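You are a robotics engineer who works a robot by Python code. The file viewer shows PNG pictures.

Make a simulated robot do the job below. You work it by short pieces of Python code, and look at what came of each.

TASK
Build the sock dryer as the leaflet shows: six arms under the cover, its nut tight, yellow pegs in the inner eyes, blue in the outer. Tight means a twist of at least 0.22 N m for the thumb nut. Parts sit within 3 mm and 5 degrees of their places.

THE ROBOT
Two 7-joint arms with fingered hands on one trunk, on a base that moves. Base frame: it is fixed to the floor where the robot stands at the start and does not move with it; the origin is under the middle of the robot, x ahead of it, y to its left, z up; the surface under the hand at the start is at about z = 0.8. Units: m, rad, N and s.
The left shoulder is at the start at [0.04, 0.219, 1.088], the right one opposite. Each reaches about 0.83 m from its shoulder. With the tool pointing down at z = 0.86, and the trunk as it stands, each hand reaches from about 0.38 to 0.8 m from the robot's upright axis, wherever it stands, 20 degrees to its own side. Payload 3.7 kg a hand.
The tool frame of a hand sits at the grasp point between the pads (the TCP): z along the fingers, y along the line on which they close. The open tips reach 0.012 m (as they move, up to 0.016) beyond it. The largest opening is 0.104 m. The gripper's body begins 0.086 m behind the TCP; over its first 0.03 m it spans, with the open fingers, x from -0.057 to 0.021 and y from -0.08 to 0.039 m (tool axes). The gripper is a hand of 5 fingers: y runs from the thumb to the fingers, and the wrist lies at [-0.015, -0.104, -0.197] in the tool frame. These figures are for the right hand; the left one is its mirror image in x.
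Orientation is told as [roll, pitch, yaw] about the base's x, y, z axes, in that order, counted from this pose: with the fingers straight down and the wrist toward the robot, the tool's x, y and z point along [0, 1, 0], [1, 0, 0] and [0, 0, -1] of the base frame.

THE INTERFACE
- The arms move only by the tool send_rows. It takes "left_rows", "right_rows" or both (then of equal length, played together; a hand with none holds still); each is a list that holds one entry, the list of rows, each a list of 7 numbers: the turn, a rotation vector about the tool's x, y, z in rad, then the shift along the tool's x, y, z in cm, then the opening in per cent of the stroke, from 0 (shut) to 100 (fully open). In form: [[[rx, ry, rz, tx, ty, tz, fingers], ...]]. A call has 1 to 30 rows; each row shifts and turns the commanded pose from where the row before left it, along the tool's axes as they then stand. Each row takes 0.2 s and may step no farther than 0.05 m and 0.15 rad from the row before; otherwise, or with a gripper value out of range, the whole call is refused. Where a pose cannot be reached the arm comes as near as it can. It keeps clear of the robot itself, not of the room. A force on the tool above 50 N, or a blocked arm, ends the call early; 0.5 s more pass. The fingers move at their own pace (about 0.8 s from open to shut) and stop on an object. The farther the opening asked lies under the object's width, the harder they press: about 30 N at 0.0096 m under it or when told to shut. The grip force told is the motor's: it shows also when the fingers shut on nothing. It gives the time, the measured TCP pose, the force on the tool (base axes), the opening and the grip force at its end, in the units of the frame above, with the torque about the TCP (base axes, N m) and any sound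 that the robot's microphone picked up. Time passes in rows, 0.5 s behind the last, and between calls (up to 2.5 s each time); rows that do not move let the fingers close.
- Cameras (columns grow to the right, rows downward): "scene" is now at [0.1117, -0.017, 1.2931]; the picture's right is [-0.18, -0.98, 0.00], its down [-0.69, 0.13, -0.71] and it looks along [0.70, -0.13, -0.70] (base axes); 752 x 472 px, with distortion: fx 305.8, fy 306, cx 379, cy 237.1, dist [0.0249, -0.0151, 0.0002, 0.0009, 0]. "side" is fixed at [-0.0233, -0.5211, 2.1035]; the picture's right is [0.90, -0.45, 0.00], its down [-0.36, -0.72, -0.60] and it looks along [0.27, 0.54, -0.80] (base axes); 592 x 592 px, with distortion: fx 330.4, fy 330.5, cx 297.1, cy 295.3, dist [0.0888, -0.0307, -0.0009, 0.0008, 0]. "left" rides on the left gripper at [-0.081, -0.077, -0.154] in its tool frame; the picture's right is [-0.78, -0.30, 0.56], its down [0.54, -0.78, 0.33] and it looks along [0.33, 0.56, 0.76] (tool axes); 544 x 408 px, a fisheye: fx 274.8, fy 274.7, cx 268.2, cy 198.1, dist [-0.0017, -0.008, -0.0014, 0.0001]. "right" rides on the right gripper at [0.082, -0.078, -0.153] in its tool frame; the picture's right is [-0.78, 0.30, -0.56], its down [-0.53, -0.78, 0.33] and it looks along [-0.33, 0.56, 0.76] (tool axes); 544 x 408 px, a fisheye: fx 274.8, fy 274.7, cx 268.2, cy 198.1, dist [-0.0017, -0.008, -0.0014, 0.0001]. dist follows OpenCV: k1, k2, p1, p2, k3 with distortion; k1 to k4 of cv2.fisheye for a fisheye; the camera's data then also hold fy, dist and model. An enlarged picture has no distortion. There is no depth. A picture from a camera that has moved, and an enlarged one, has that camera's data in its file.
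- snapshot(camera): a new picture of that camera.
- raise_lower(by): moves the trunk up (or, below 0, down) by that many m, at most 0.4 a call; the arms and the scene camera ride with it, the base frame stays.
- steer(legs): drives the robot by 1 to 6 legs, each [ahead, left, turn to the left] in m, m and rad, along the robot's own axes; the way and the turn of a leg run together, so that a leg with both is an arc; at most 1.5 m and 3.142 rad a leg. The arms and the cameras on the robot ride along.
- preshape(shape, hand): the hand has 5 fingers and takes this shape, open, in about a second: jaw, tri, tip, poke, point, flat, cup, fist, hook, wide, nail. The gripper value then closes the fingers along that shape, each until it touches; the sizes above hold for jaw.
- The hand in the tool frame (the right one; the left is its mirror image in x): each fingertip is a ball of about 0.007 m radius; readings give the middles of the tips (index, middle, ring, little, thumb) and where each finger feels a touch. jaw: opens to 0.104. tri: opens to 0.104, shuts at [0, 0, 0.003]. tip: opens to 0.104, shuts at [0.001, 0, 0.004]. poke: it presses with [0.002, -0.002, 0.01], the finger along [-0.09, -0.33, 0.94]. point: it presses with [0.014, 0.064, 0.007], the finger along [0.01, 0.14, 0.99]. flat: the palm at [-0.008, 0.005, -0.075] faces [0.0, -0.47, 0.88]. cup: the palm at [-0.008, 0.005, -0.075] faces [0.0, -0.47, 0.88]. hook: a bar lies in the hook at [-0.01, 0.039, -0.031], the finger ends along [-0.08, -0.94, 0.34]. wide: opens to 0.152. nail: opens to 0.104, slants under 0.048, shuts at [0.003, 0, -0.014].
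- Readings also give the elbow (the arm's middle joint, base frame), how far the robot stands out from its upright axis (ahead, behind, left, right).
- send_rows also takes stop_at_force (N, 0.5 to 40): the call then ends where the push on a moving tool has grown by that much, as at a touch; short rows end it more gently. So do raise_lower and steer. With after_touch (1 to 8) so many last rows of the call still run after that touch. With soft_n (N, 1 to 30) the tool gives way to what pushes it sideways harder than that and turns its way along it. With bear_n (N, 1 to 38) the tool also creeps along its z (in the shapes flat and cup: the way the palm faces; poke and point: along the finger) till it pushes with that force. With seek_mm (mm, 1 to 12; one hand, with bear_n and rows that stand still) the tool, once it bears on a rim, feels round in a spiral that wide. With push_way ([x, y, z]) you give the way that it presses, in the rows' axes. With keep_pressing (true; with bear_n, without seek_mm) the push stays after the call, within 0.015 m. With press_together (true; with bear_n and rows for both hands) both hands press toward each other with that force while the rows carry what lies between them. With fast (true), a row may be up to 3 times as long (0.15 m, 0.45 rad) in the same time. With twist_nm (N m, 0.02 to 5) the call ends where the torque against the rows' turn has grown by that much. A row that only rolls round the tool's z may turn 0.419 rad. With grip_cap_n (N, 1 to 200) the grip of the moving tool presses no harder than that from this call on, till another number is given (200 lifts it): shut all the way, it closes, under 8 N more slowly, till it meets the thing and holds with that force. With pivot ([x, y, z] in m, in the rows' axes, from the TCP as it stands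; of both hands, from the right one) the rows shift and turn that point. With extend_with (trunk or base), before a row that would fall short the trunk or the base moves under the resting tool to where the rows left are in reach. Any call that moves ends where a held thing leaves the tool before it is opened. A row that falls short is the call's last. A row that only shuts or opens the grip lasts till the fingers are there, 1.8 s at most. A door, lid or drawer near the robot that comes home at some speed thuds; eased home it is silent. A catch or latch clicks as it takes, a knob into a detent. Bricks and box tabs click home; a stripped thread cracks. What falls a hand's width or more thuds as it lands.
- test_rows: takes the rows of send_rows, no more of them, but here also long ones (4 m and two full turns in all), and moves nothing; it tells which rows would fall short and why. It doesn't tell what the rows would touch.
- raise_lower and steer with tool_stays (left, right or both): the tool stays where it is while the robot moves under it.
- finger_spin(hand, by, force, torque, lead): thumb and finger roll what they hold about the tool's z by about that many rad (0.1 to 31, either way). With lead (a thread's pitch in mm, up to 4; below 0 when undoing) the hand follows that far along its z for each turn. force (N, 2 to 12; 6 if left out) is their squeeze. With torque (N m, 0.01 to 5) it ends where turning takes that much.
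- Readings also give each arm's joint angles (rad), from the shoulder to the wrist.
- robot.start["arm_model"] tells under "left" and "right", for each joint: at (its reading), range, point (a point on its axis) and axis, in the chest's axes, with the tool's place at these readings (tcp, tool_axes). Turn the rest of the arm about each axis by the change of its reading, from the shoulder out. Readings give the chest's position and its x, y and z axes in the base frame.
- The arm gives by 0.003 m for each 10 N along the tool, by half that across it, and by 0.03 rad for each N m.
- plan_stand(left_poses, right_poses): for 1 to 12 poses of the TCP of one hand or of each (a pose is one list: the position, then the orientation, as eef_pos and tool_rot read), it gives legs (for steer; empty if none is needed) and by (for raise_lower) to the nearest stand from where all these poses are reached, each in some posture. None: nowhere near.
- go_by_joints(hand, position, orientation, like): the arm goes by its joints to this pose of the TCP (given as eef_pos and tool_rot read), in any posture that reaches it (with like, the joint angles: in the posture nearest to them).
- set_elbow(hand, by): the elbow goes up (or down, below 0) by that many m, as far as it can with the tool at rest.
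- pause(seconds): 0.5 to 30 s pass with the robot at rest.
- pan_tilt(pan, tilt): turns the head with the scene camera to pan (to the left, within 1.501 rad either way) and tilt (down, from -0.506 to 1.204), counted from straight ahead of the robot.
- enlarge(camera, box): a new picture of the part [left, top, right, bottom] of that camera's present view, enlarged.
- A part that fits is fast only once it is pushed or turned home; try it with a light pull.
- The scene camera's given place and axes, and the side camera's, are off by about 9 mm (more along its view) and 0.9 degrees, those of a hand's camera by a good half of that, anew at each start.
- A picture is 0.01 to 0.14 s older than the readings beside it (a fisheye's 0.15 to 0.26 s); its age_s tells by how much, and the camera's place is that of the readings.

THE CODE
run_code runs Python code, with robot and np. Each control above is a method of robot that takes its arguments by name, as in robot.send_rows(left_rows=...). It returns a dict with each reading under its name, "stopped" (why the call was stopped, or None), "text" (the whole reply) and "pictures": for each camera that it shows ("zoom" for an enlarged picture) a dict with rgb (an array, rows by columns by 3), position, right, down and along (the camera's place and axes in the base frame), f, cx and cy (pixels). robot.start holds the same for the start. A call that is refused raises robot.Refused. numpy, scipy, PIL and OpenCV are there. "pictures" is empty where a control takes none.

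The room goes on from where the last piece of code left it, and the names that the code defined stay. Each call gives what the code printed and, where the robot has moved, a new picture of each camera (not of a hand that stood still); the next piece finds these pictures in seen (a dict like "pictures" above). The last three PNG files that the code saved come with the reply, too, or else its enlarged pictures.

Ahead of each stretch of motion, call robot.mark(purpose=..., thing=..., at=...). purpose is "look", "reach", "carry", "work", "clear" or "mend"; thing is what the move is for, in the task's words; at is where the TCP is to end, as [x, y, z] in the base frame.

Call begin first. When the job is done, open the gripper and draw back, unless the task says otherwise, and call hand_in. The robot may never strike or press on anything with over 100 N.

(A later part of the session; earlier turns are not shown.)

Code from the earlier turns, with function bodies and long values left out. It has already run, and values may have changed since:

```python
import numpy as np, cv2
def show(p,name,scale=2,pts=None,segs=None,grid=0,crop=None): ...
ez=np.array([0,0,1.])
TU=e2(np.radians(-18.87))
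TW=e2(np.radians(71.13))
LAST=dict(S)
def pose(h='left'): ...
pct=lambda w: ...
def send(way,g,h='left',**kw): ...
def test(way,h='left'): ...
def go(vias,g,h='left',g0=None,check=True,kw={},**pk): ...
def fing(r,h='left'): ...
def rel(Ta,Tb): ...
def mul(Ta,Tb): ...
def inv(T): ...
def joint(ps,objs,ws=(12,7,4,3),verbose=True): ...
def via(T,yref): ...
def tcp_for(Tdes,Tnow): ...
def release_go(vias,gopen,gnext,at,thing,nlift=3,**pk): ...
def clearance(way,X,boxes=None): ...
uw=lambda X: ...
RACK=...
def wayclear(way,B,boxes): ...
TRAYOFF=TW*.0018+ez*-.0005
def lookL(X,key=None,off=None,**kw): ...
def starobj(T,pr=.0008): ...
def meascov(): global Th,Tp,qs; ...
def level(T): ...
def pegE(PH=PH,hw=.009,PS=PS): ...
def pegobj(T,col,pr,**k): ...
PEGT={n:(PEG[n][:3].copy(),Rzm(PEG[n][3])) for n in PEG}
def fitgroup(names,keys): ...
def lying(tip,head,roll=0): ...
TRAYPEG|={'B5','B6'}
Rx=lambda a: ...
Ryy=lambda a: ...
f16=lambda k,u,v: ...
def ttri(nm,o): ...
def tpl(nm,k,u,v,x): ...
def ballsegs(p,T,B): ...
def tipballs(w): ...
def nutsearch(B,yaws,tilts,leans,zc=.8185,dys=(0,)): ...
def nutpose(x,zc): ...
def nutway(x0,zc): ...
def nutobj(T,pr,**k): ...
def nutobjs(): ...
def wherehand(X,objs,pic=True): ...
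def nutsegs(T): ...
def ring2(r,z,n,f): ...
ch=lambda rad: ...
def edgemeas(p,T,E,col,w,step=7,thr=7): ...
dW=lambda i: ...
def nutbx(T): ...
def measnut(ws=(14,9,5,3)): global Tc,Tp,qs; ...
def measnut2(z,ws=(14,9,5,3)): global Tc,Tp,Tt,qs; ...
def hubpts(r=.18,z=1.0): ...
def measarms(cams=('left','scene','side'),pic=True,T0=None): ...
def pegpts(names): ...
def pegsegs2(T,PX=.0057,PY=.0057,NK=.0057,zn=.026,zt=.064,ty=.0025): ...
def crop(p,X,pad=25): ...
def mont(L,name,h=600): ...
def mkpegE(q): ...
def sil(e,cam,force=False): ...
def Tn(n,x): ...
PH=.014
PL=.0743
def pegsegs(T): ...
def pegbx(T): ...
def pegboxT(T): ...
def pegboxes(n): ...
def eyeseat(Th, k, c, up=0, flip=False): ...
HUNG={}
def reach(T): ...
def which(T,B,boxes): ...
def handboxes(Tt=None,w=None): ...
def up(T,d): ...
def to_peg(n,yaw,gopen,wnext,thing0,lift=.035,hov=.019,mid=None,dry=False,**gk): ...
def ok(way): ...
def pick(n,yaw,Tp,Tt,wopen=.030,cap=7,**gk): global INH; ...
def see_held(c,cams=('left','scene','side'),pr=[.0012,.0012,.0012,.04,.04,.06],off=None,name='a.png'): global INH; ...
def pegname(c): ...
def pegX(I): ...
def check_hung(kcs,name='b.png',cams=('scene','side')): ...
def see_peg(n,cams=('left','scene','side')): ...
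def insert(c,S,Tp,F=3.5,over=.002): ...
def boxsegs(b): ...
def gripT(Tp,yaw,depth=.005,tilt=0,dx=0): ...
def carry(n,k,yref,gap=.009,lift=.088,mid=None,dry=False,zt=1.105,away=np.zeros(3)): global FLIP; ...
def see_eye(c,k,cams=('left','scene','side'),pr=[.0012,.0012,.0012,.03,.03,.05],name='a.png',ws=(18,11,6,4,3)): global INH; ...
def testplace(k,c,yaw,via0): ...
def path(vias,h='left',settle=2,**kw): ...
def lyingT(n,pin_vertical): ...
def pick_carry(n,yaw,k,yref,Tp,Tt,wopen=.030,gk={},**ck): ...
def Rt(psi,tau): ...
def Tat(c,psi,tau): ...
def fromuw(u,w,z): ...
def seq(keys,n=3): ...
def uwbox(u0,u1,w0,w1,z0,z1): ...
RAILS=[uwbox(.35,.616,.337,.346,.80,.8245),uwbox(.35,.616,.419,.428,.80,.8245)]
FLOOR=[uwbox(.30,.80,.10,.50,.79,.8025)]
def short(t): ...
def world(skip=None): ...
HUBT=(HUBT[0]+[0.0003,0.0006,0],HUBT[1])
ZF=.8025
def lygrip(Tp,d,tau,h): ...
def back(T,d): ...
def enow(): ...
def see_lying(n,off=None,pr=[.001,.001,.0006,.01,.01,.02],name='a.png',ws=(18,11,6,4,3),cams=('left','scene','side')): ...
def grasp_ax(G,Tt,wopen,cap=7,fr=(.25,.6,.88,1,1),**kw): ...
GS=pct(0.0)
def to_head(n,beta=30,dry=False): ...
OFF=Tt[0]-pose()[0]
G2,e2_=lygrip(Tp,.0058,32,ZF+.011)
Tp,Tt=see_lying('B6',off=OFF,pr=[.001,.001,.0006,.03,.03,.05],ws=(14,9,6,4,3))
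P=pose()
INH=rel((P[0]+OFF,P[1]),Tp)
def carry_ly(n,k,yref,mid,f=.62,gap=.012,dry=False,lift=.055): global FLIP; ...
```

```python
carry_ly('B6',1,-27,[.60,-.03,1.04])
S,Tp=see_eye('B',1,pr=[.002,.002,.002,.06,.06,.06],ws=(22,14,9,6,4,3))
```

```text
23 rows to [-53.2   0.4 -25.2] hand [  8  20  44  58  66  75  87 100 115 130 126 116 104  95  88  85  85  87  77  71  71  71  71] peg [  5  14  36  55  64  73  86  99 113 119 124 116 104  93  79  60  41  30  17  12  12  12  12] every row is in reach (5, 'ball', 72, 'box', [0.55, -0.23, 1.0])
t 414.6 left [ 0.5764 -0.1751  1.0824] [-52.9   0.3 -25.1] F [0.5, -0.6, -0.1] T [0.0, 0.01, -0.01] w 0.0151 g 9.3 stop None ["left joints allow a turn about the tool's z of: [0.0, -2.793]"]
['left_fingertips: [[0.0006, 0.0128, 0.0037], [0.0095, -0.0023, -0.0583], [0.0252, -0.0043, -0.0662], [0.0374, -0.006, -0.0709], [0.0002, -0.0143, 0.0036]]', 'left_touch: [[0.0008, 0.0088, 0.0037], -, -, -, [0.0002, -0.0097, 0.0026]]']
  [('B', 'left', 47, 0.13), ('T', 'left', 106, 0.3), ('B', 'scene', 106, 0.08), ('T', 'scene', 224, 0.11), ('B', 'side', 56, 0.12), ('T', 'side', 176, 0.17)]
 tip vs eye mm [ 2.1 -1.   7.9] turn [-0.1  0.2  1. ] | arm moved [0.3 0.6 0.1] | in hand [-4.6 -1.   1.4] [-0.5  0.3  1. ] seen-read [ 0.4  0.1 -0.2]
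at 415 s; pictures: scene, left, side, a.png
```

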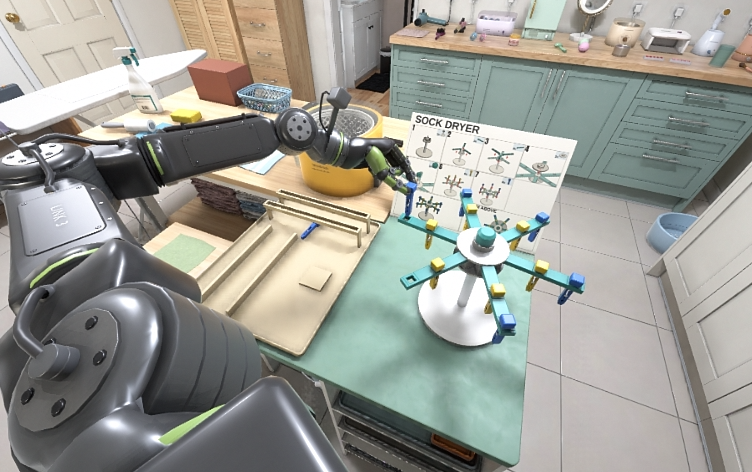

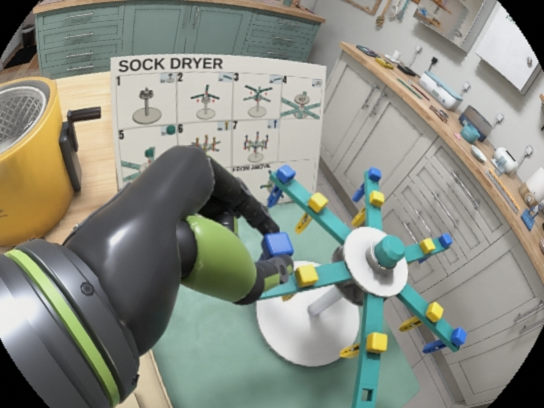

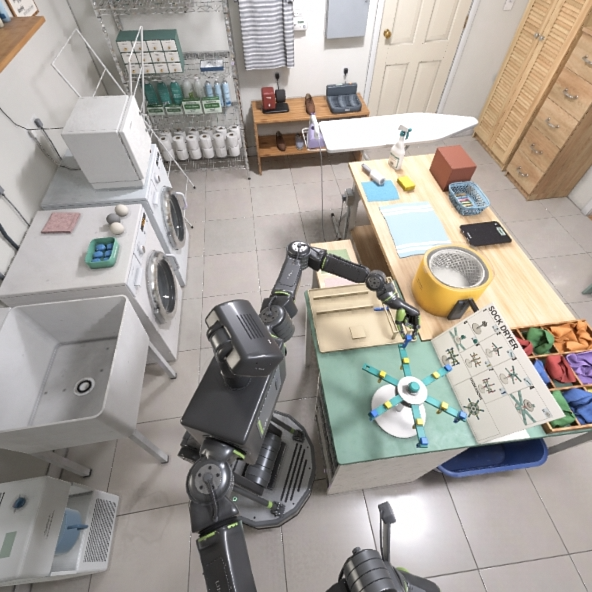

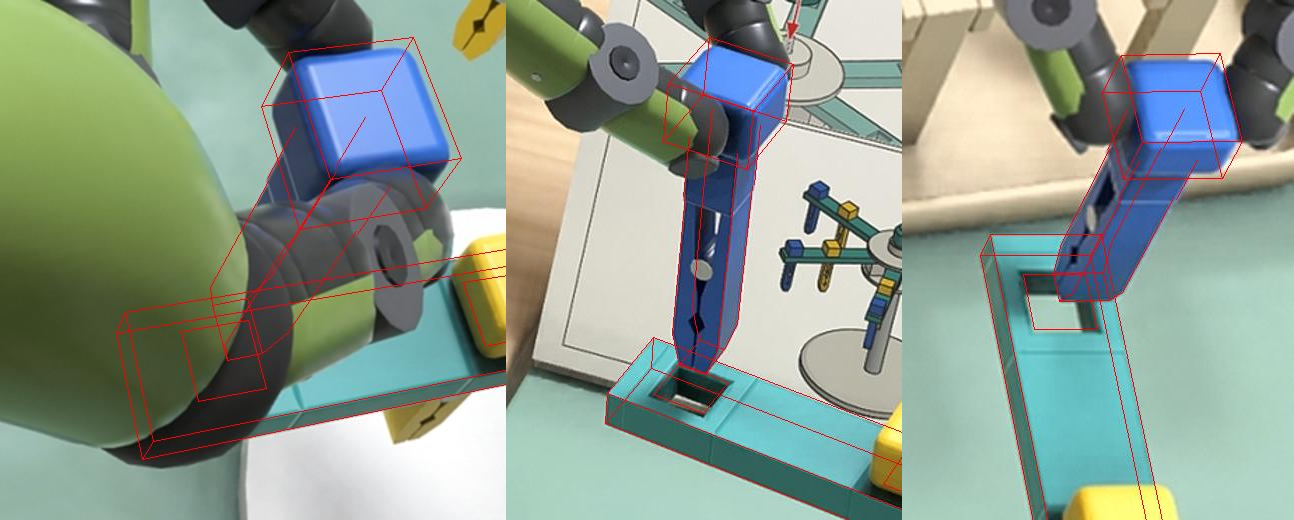

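```python
u0=rel(S,Tp)[0][2]; t=test([tcp_for(up(S,u),Tp) for u in np.linspace(u0,-.002,14)]); print(t,LAST['left_joint angles']); assert 'every row' in t
r=insert('B',S,Tp,F=3.2,over=.0015); print(LAST['left_joint angles'])
S,Tp=see_eye('B',1)
```

```text
every row is in reach [1.915, 1.726, -1.977, 1.852, 2.087, -0.562, 0.464]
t 418.1 left [ 0.5744 -0.1727  1.0146] [-53.    0.4 -26.1] F [0.3, 0.4, 3.3] T [-0.01, 0.06, -0.02] w 0.0152 g 10.3 stop None ["left joints allow a turn about the tool's z of: [0.0, 0.0]"]
 above seat by mm 0.4
['left_fingertips: [[0.0006, 0.0128, 0.0037], [0.0095, -0.0023, -0.0583], [0.0252, -0.0043, -0.0662], [0.0374, -0.006, -0.0709], [-0.0014, -0.0145, 0.0035]]', 'left_touch: [[0.0004, 0.0092, 0.0048], -, -, -, [-0.0005, -0.0099, 0.0032]]']
[1.887, 1.686, -2.189, 1.796, 2.391, -0.396, 0.08]
  [('B', 'left', 56, 0.31), ('T', 'left', 113, 0.2), ('B', 'scene', 87, 0.22), ('T', 'scene', 229, 0.11), ('B', 'side', 39, 0.17), ('T', 'side', 149, 0.17)]
 tip vs eye mm [ -0.1   2.3 -60. ] turn [ 0.1 -0.   0. ] | arm moved [-0.4 -0.8  0.1] | in hand [-4.8 -1.3  1.1] [ 0.2 -0.3  0.1] seen-read [ 0.7  0.1 -1. ]
at 418 s; pictures: scene, left, side, a.png
```

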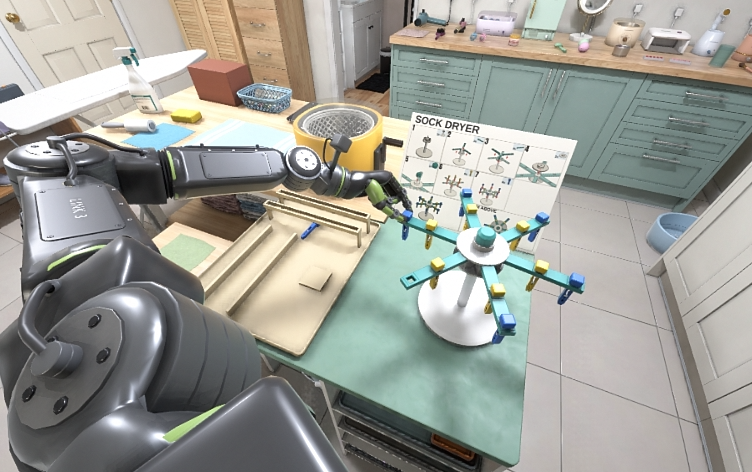

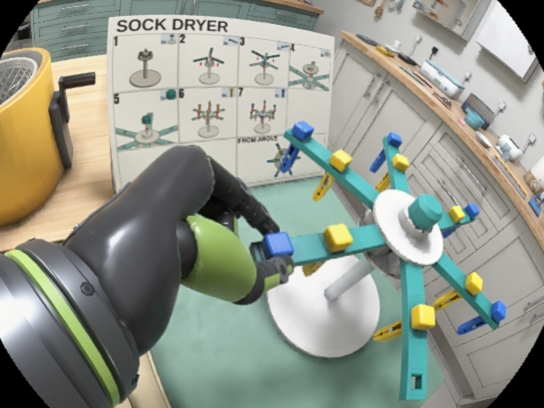

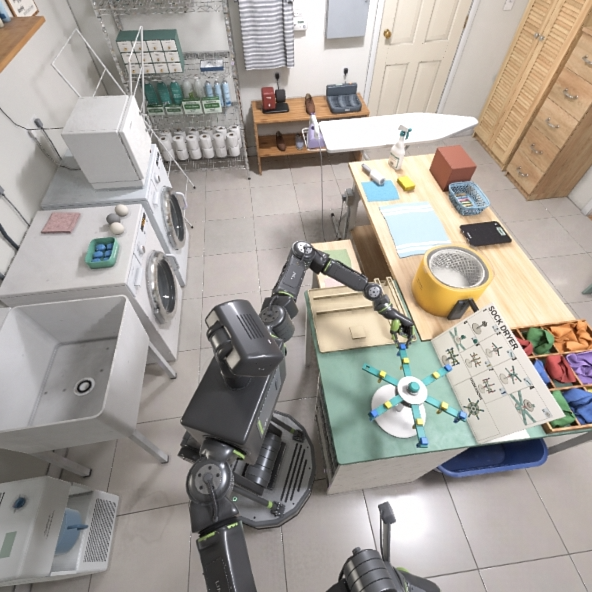

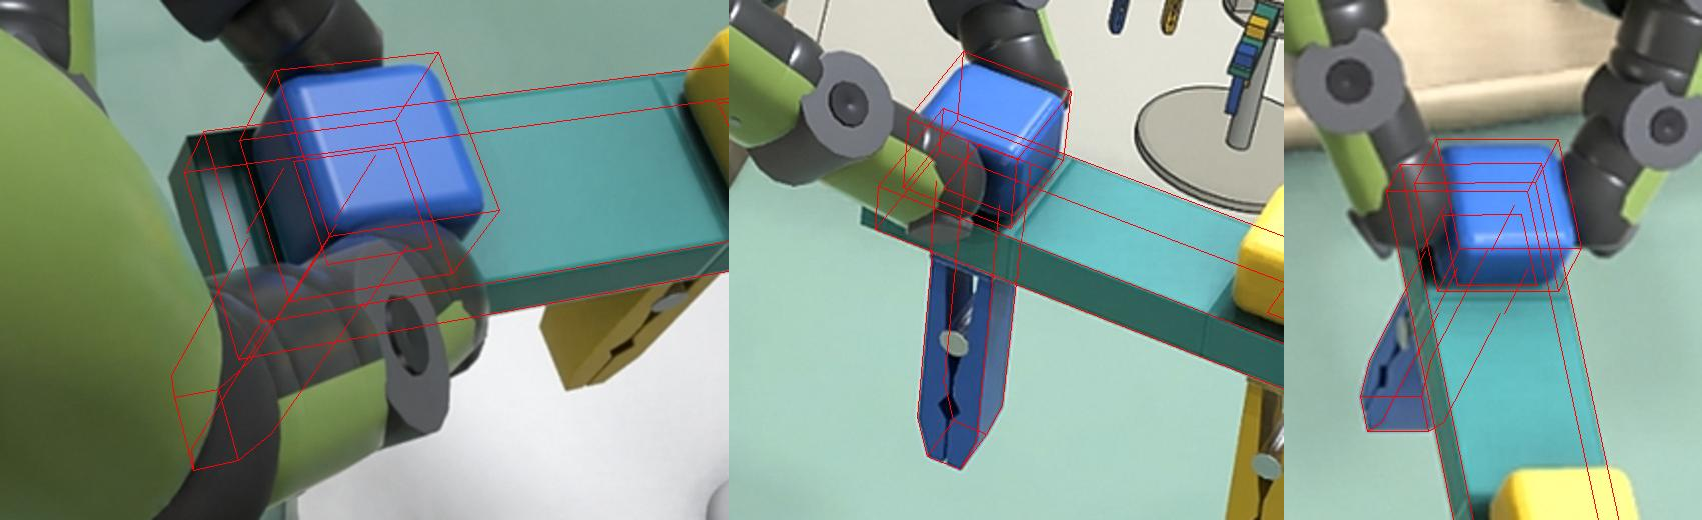

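```python
HUNG[(1,'B')]='B6'
OFF=np.array([.0022,.003,-.0018])
G,e=lygrip(PEGT['B5'],.060,-17,ZF+.0085); p,R=pose(); e0=enow()
H=back(G,.034)[0]-OFF-TW*.002
vias=[(back((p,R),.028)[0]+ez*.012,e0),(np.array([.63,.01,1.0]),e0+(e-e0)*.7),(back(G,.10)[0]-TU*.004-OFF,e),(H,e)]
way=path(vias,blend=.03); wt=[(q+OFF*min(1,i/8),R_) for i,(q,R_) in enumerate(way)]
print(e,len(way),wayclear(wt,tipballs(.028),world()),test(way+[G]),[which(back(G,d),tipballs(.024),world('B5'))[:5:2] for d in(0,.008,.016,.024,.034)])
```

```text
[-17.       0.      63.7055] 19 [  4   7  24  37  50  64  79  96 113 126 115  94  74  56  31  17  11  11  11] every row is in reach [(6, 5, [0.57, 0.17, 0.81]), (5, 3, [0.57, 0.17, 0.81]), (3, 0, [0.57, 0.17, 0.81]), (4, 0, [0.57, 0.17, 0.81]), (11, 0, [0.57, 0.17, 0.81])]
at 418 s; pictures: scene, side
```

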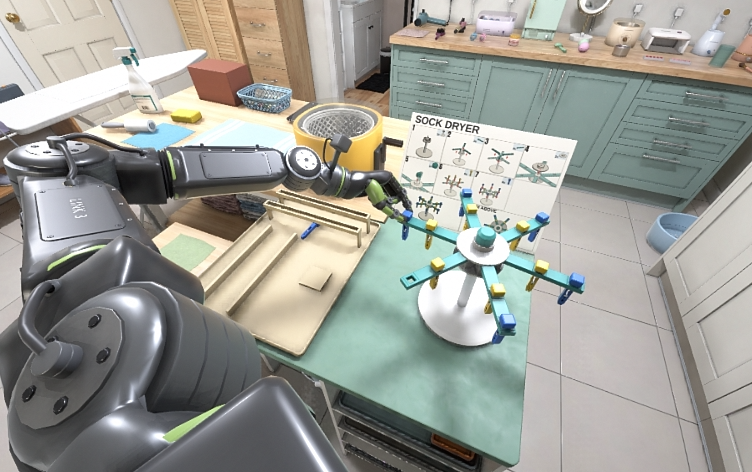

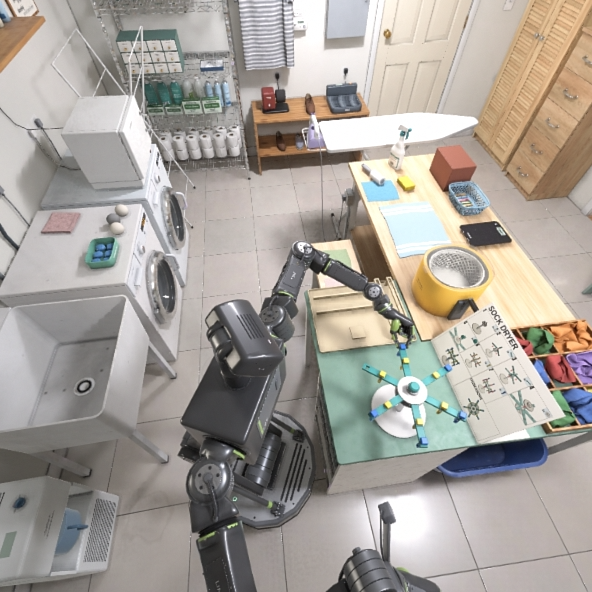

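```python
H=back(G,.034)[0]-OFF-TW*.001+TU*.002; vias[-1]=(H,e)
release_go(vias,pct(.030),pct(.024),G[0],('blue peg','blue peg'),blend=.03)
check_hung([(1,'B')],name='c.png')
Tp,Tt=see_lying('B5',ws=(16,10,6,4,3))
X=np.array([fromuw(u,w,z) for u in(.595,.665) for w in(.30,.35) for z in(.81,.86)]); q=lookL(X,off=TRAYOFF,pad=4)
Ts,qs,C=joint([q],[pegobj(Tp,'B',[1e-5,1e-5,1e-5,1e-4,1e-4,1e-4])],ws=(16,10,6,4,3)); show(qs[0],'b.png',1.6,segs=sum([boxsegs(b) for b in RAILS[:1]+RACK[:1]],[])+pegsegs(Tp))
```

```text
t 422.9 left [0.6898 0.1019 0.8486] [-17.2   0.1  63.7] F [0.5, 0.3, -0.4] T [0.04, -0.06, 0.01] w 0.0249 g 0.1 stop None ["left joints allow a turn about the tool's z of: [1.396, -1.92]"]
 hung 1 B head bottom vs seat mm [0.1 0.5 0.3] turn [-0. -0. -0.] arm moved [0.7 0.5 0. ]
  [('B', 'left', 133, 0.2), ('B', 'scene', 57, 0.1), ('B', 'side', 44, 0.2)]
 peg moved [ 0.2 -0.1  0.1] [ 0.1  0.  -0.1] head [0.6895 0.3145 0.813 ] tip [0.616  0.3239 0.8073] seen-read [ 2.5  2.2 -2.6]
  [('B', 'left', 102, 0.22)]
at 423 s; pictures: scene, left, side, c.png, a.png, b.png
```

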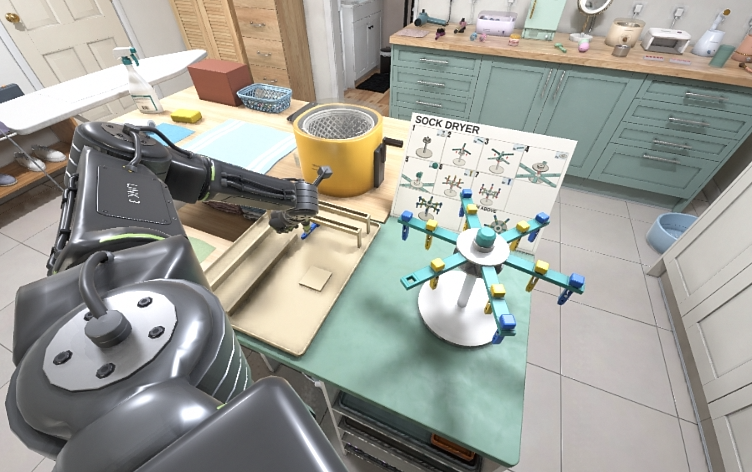

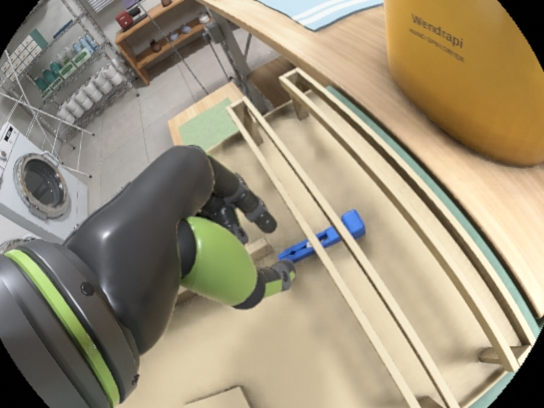

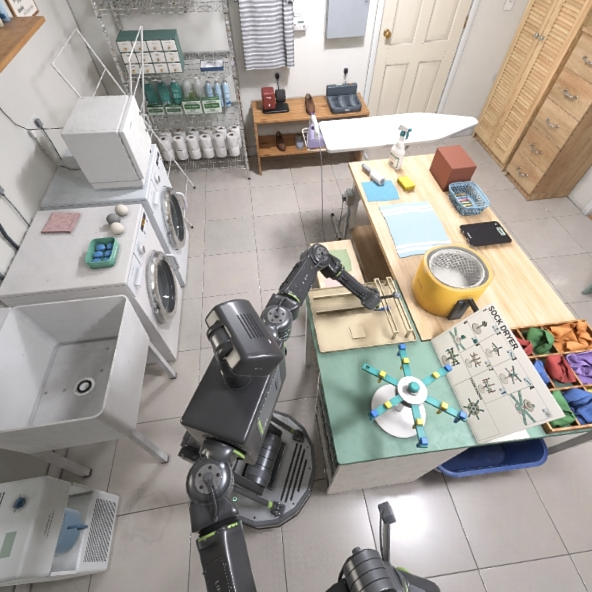

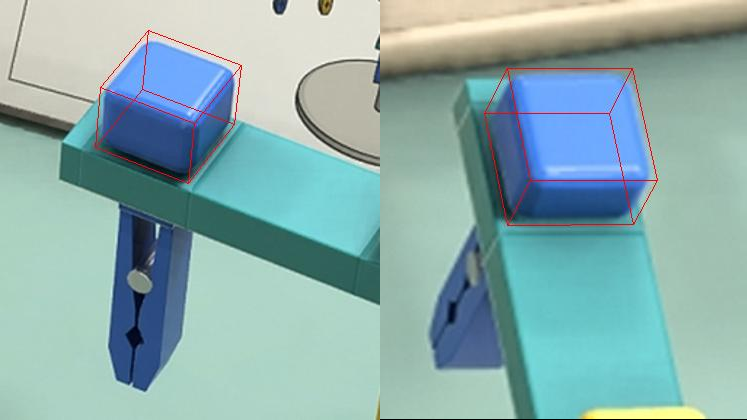

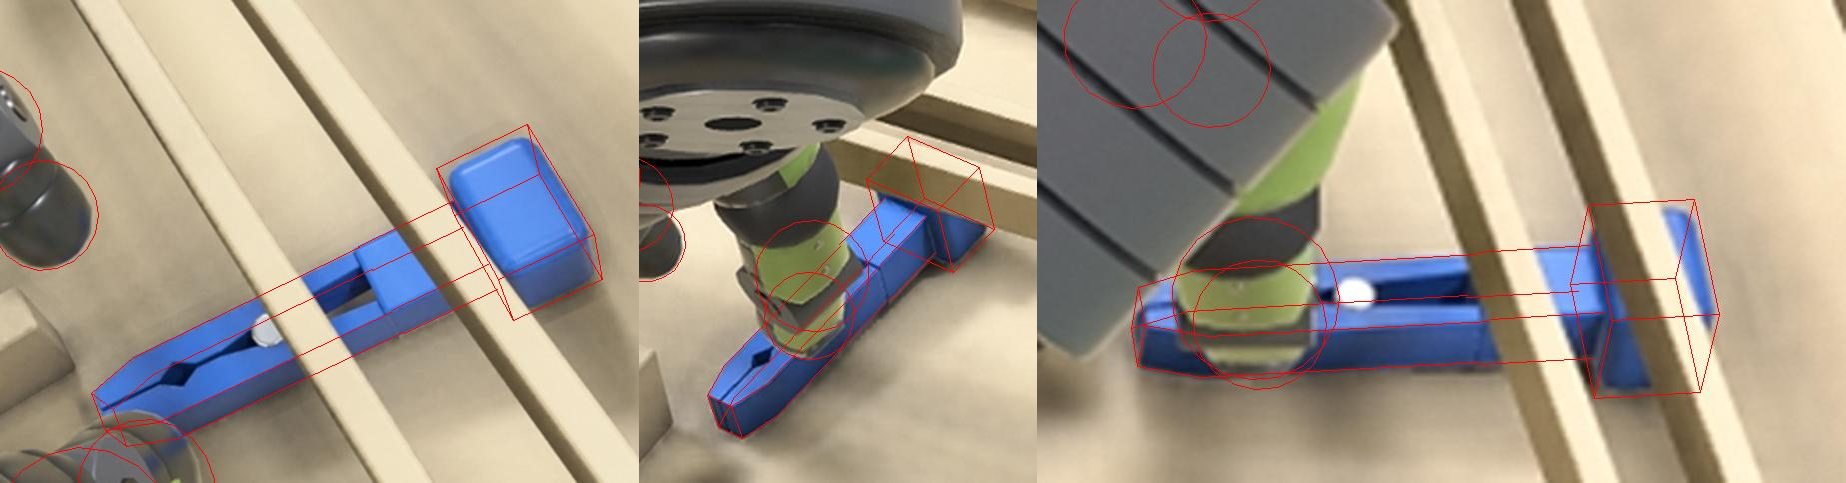

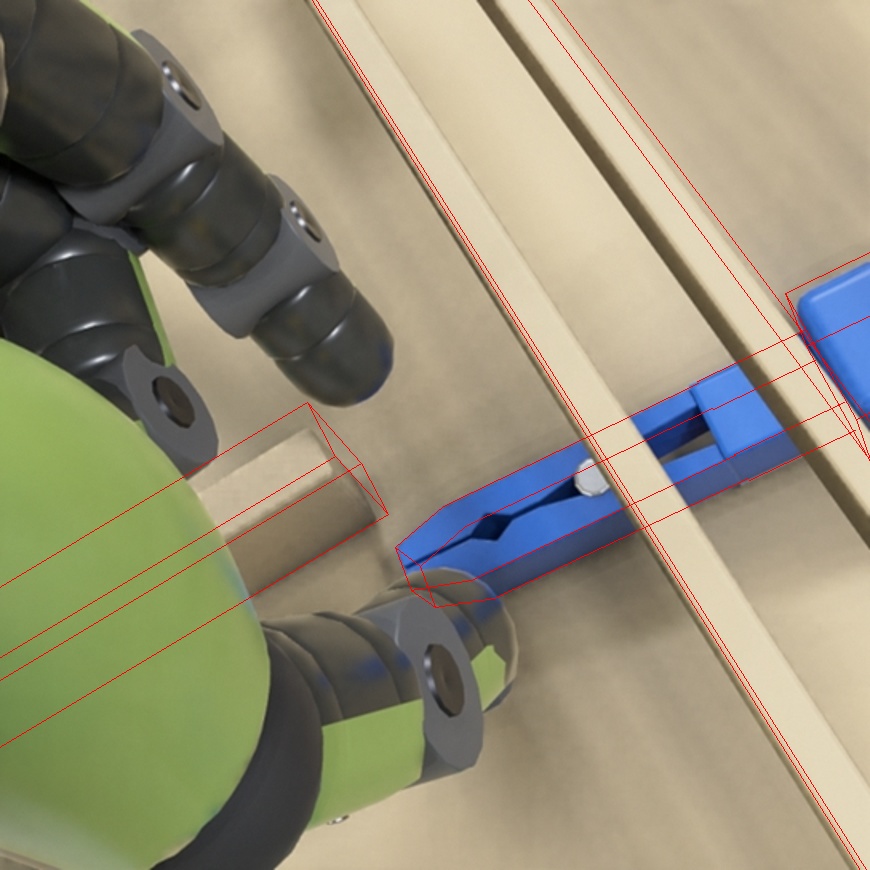

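```python
PEGT['B5']=Tp; OFF=Tt[0]-pose()[0]
G,e=lygrip(Tp,.0595,-17,ZF+.0092); T=tcp_for(G,Tt); D=(T[0]-pose()[0])@T[1][:,2]
way=[(back(T,D*(1-s))[0]+TU*min(.003,D*(1-s)*.18),T[1]) for s in(.22,.52,.8,.95,1,1)]
print(wayclear([(q+OFF,R_) for q,R_ in way],tipballs(.024),world('B5')))
robot.mark(purpose="reach",thing="blue peg",at=[float(v) for v in G[0]])
r=send(way+[way[-1]],[pct(.024)]*6+[GS],grip_cap_n=7,stop_at_force=4); fing(r)
Tp,Tt=see_lying('B5',off=TRAYOFF,pr=[.0015,.0015,.0006,.02,.02,.05],ws=(16,10,6,4,3)); INH=rel(Tt,Tp); print('grip point in peg frame',(rel(Tp,mul(Tt,(np.array([0,0,.0038]),np.eye(3))))[0]*1000).round(1))
```

```text
[8 7 7 7 7 7]
t 426.0 left [0.6979 0.0999 0.8175] [-16.9  -0.1  63.9] F [-0.3, 0.0, 0.2] T [-0.02, -0.02, 0.01] w 0.0085 g 6.7 stop None ["left joints allow a turn about the tool's z of: [1.222, -1.571]"]
['left_fingertips: [[-0.0009, 0.0092, 0.0036], [0.0082, -0.0037, -0.0504], [0.0253, -0.0074, -0.0581], [0.036, -0.0083, -0.0642], [0.0003, -0.0119, 0.0027]]', 'left_touch: [[-0.0004, 0.0055, 0.0037], -, -, -, [-0.0003, -0.0056, 0.0032]]']
  [('B', 'left', 133, 0.13), ('B', 'scene', 25, 0.9), ('B', 'side', 30, 0.18)]
 peg moved [ 0.1 -0.6  0. ] [ 1.4  0.  -0.2] head [0.6898 0.314  0.813 ] tip [0.6161 0.3216 0.8073] seen-read [ 1.8  0.5 -0.9]
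grip point in peg frame [  4.6  -1.  -59.4]
at 426 s; pictures: scene, left, side, a.png
```

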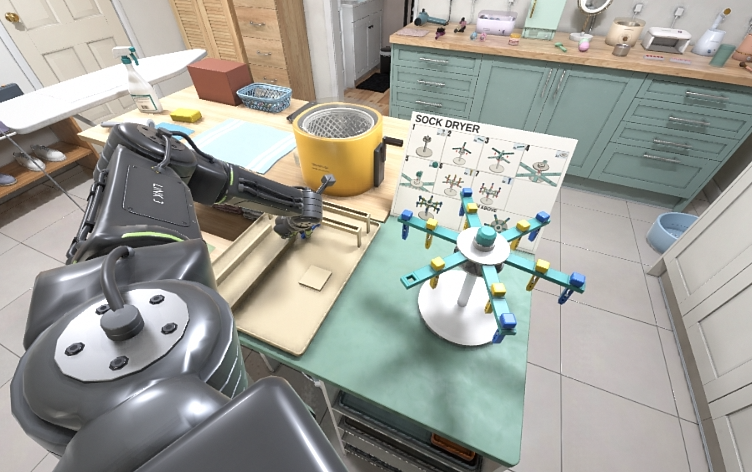

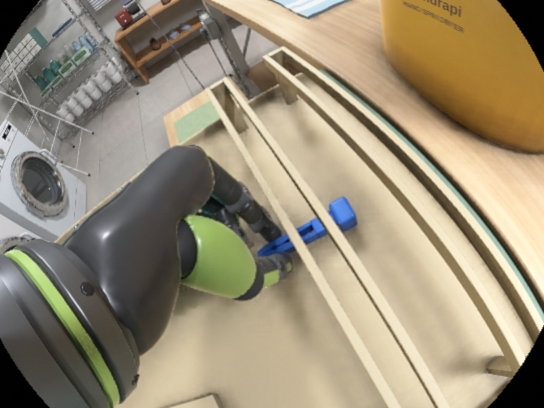

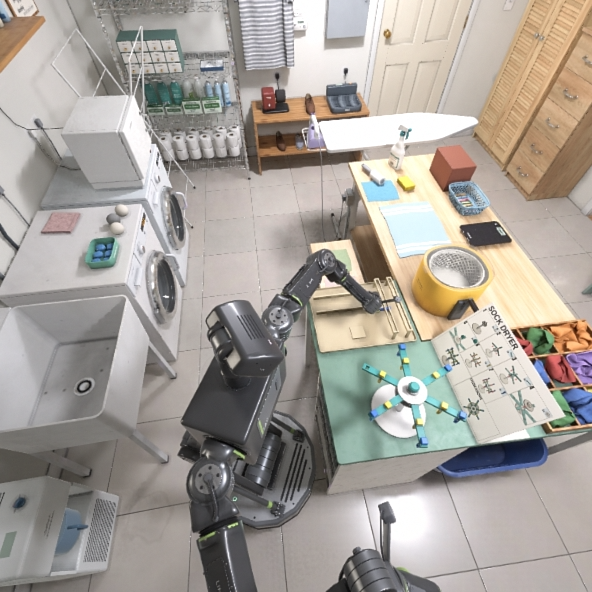

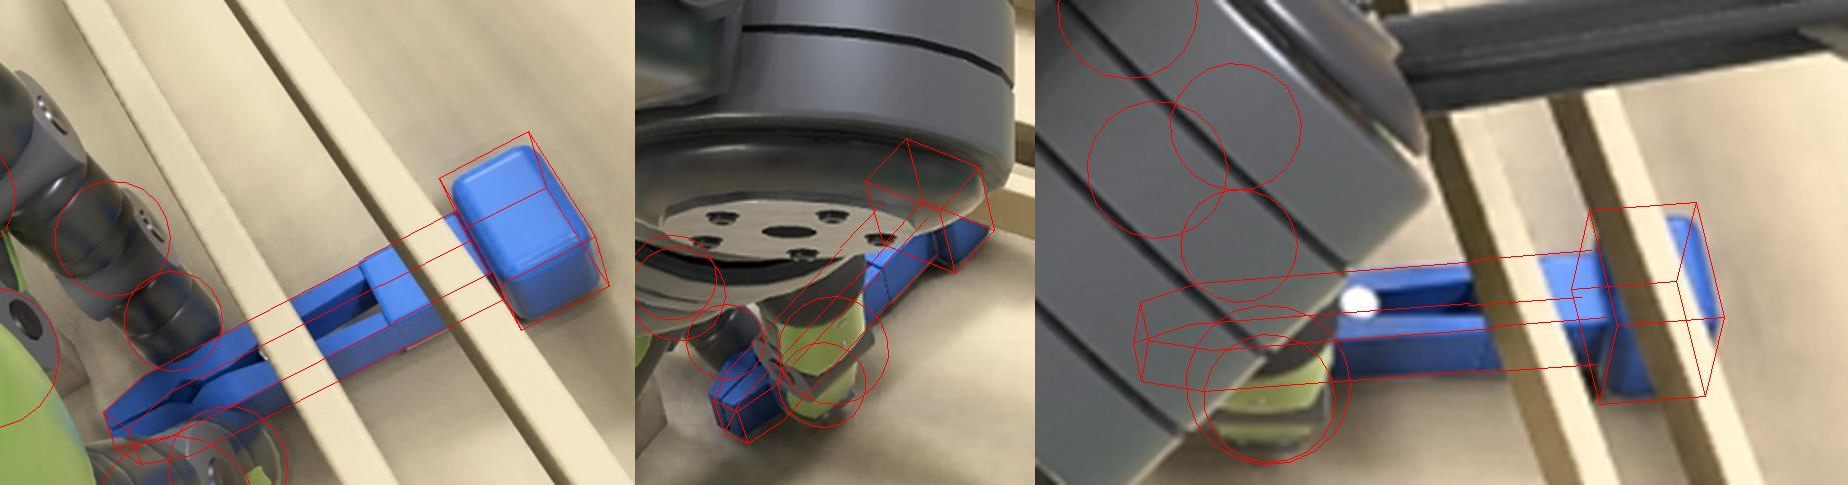

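```python
PEGT['B5']=Tp; OFF=np.array([.0022,.0018,-.002]); P=pose(); INH=rel((P[0]+OFF,P[1]),Tp)
p,R=pose(); e0=enow(); u0,w0,z0=uw(p+OFF); print(u0,w0,z0,e0)
a=Tp[1][:,2]; dpsi=-np.degrees(np.arctan2(a@TW,a@TU))-2; print(dpsi)
vias=[(fromuw(.620,.295,z0+.001)-OFF,e0+[0,0,dpsi*.3]),(fromuw(.514,.286,z0+.001)-OFF,e0+[0,0,dpsi])]
way=path(vias,v=.024,blend=.02); W=world('B5'); wt=[(q+OFF,R_) for q,R_ in way]
ch=wayclear(wt,tipballs(.009),W); t=test(way); print(len(way),ch,clearance(wt,pegX(INH),W),t); assert ch.min()>=5
robot.mark(purpose="work",thing="blue peg",at=[float(v) for v in vias[-1][0]])
r=go(vias,GS,v=.024,blend=.02); fing(r)
P=pose(); PEGT['B5']=mul((P[0]+OFF,P[1]),INH)
Tp,Tt=see_lying('B5',off=TRAYOFF,pr=[.003,.003,.001,.03,.03,.1],ws=(22,14,9,6,4,3))
```

```text
0.6295809899341067 0.3226618618826685 0.8155 [-16.9023  -0.1146  63.8848]
3.9078857280010437
10 [ 5  3  9 15 17 18 16 16 16 16] [15 22 32 32 33 37 34 33 33 33] every row is in reach
Traceback (most recent call last):
  File "code174", line 6, in <module>
    ch=wayclear(wt,tipballs(.009),W); t=test(way); print(len(way),ch,clearance(wt,pegX(INH),W),t); assert ch.min()>=5
                                                                                                          ^^^^^^^^^^^
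AssertionError
at 426 s; pictures: scene, side
```

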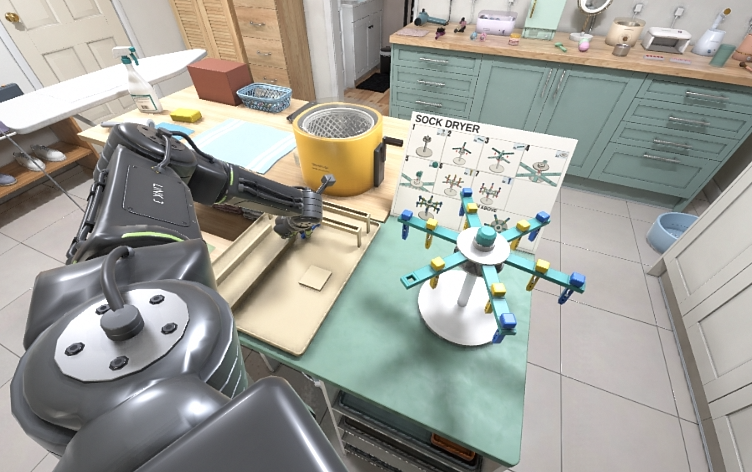

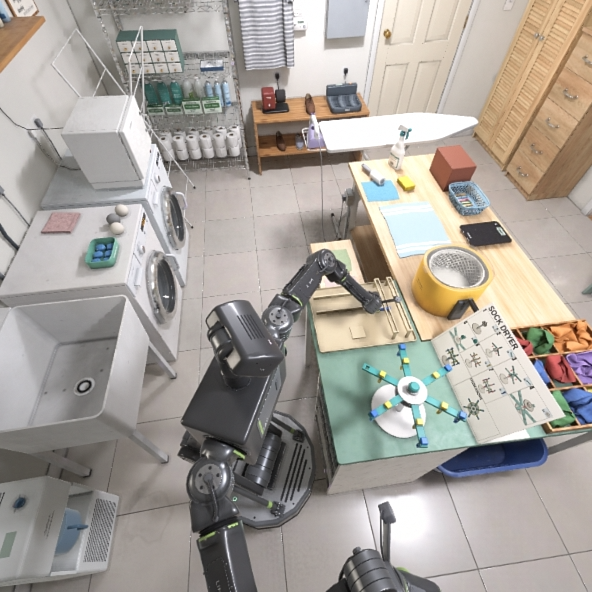

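```python
vias=[(fromuw(.629,.294,z0+.001)-OFF,e0+[0,0,dpsi*.3]),(fromuw(.514,.286,z0+.001)-OFF,e0+[0,0,dpsi])]
way=path(vias,v=.024,blend=.016); wt=[(q+OFF,R_) for q,R_ in way]
ch=wayclear(wt,tipballs(.009),W); t=test(way); print(len(way),ch,clearance(wt,pegX(INH),W),t); assert ch.min()>=5
robot.mark(purpose="work",thing="blue peg",at=[float(v) for v in vias[-1][0]])
r=go(vias,GS,v=.024,blend=.016); fing(r)
P=pose(); PEGT['B5']=mul((P[0]+OFF,P[1]),INH)
Tp,Tt=see_lying('B5',off=TRAYOFF,pr=[.003,.003,.001,.03,.03,.1],ws=(22,14,9,6,4,3))
```

```text
10 [ 6  7 12 16 18 17 16 16 16 16] [15 23 32 32 32 36 34 33 33 33] every row is in reach
t 428.1 left [0.576  0.1019 0.8172] [-16.8  -0.3  67.6] F [0.1, 0.3, 0.7] T [-0.02, -0.03, 0.01] w 0.007 g 6.6 stop None ["left joints allow a turn about the tool's z of: [1.745, -0.349]"]
['left_fingertips: [[-0.0014, 0.0107, 0.0045], [0.0083, -0.0021, -0.0588], [0.0252, -0.0045, -0.0649], [0.0361, -0.0059, -0.0714], [0.0003, -0.0119, 0.0027]]', 'left_touch: [[-0.0015, 0.0049, 0.0039], -, -, -, [-0.0017, -0.006, 0.0035]]']
  [('B', 'left', 171, 0.16), ('B', 'scene', 11, 0.13), ('B', 'side', 59, 0.25)]
 peg moved [-1.1 -2.4  0. ] [-4.4 -0.7 -1.7] head [0.574  0.2778 0.8126] tip [0.5004 0.2863 0.8077] seen-read [ 2.3  2.2 -0.9]
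at 428 s; pictures: scene, left, side, a.png
```

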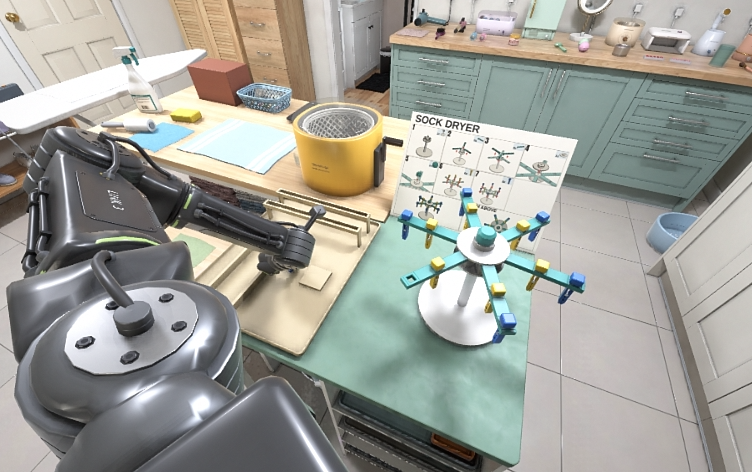

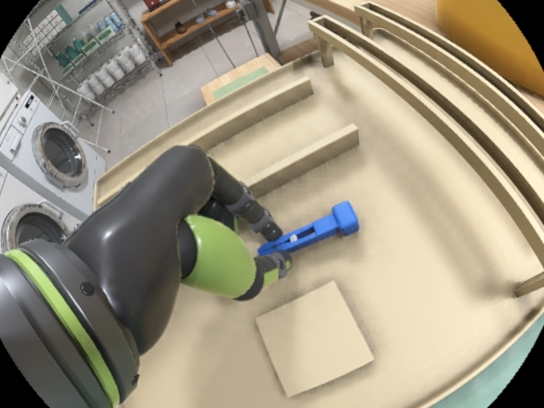

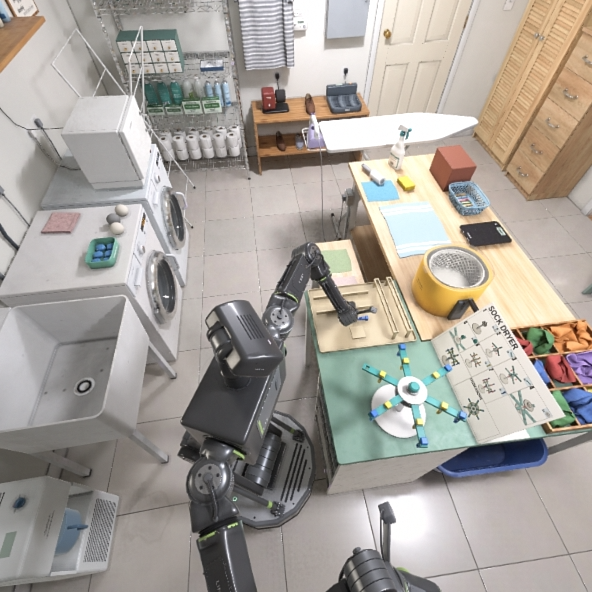

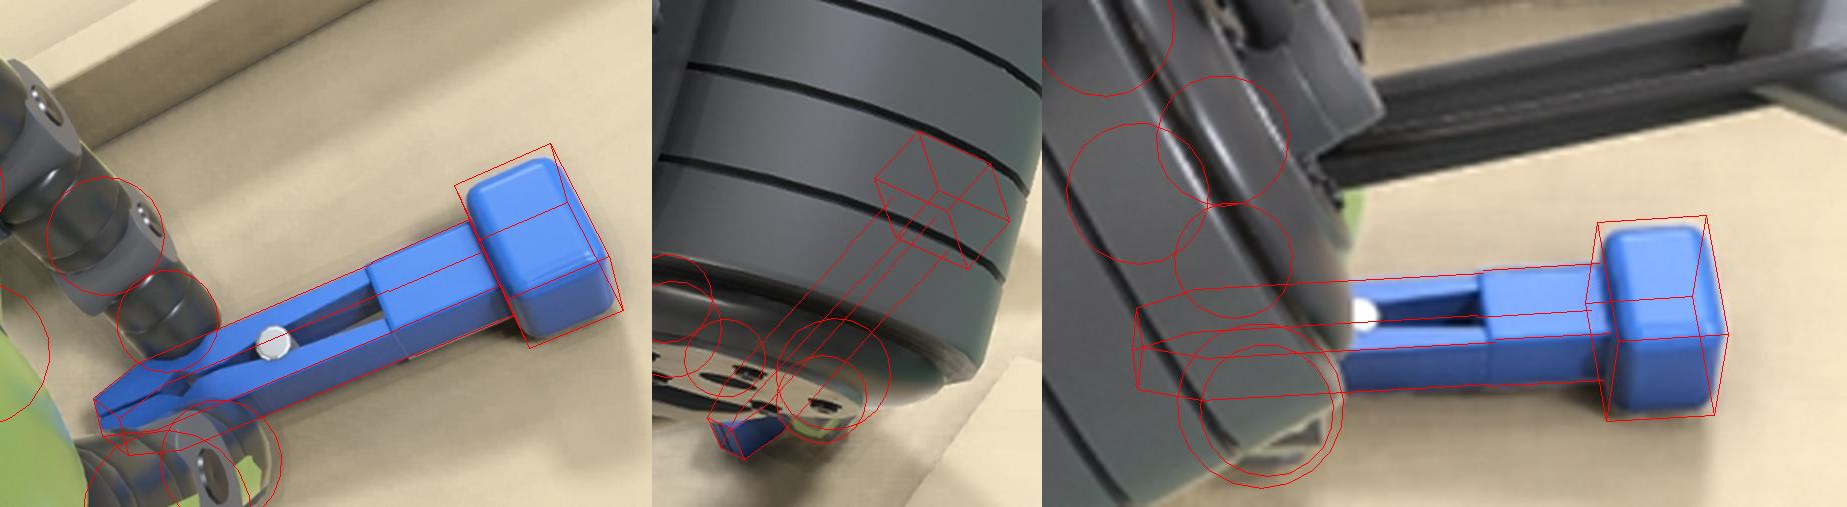

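```python
PEGT['B5']=Tp; OFF=np.array([.0028,.0035,-.0045])
to_head('B5',beta=34,dry=True)
to_head('B5',beta=34)
Tp,Tt=see_lying('B5',off=np.array([.002,.003,-.0025]),pr=[.001,.001,.0006,.02,.02,.03],ws=(14,9,6,4,3))
```

```text
[34.   0.  64.5] 11 [ 6 10 11 12 11  8  8  8  9 10 10] (5, 'ball', 126, 'box', [0.78, 0.06, 0.86]) every row is in reach
[34.   0.  64.5] 11 [ 6 10 11 12 11  8  8  8  9 10 10] (5, 'ball', 126, 'box', [0.78, 0.06, 0.86]) every row is in reach
t 431.5 left [0.6376 0.0706 0.8402] [33.9  0.3 65. ] F [-0.1, -0.3, 0.9] T [0.0, -0.01, -0.03] w 0.0321 g 0.1 stop None ["left joints allow a turn about the tool's z of: [2.269, -0.349]"]
  [('B', 'left', 44, 0.34), ('B', 'scene', 127, 0.11), ('B', 'side', 93, 0.15)]
 peg moved [ 0.1  0.3 -0.1] [0.9 0.3 0.2] head [0.5741 0.2781 0.8125] tip [0.5003 0.2856 0.8073] seen-read [ 1.3  3.1 -3.4]
at 432 s; pictures: scene, left, side, a.png
```

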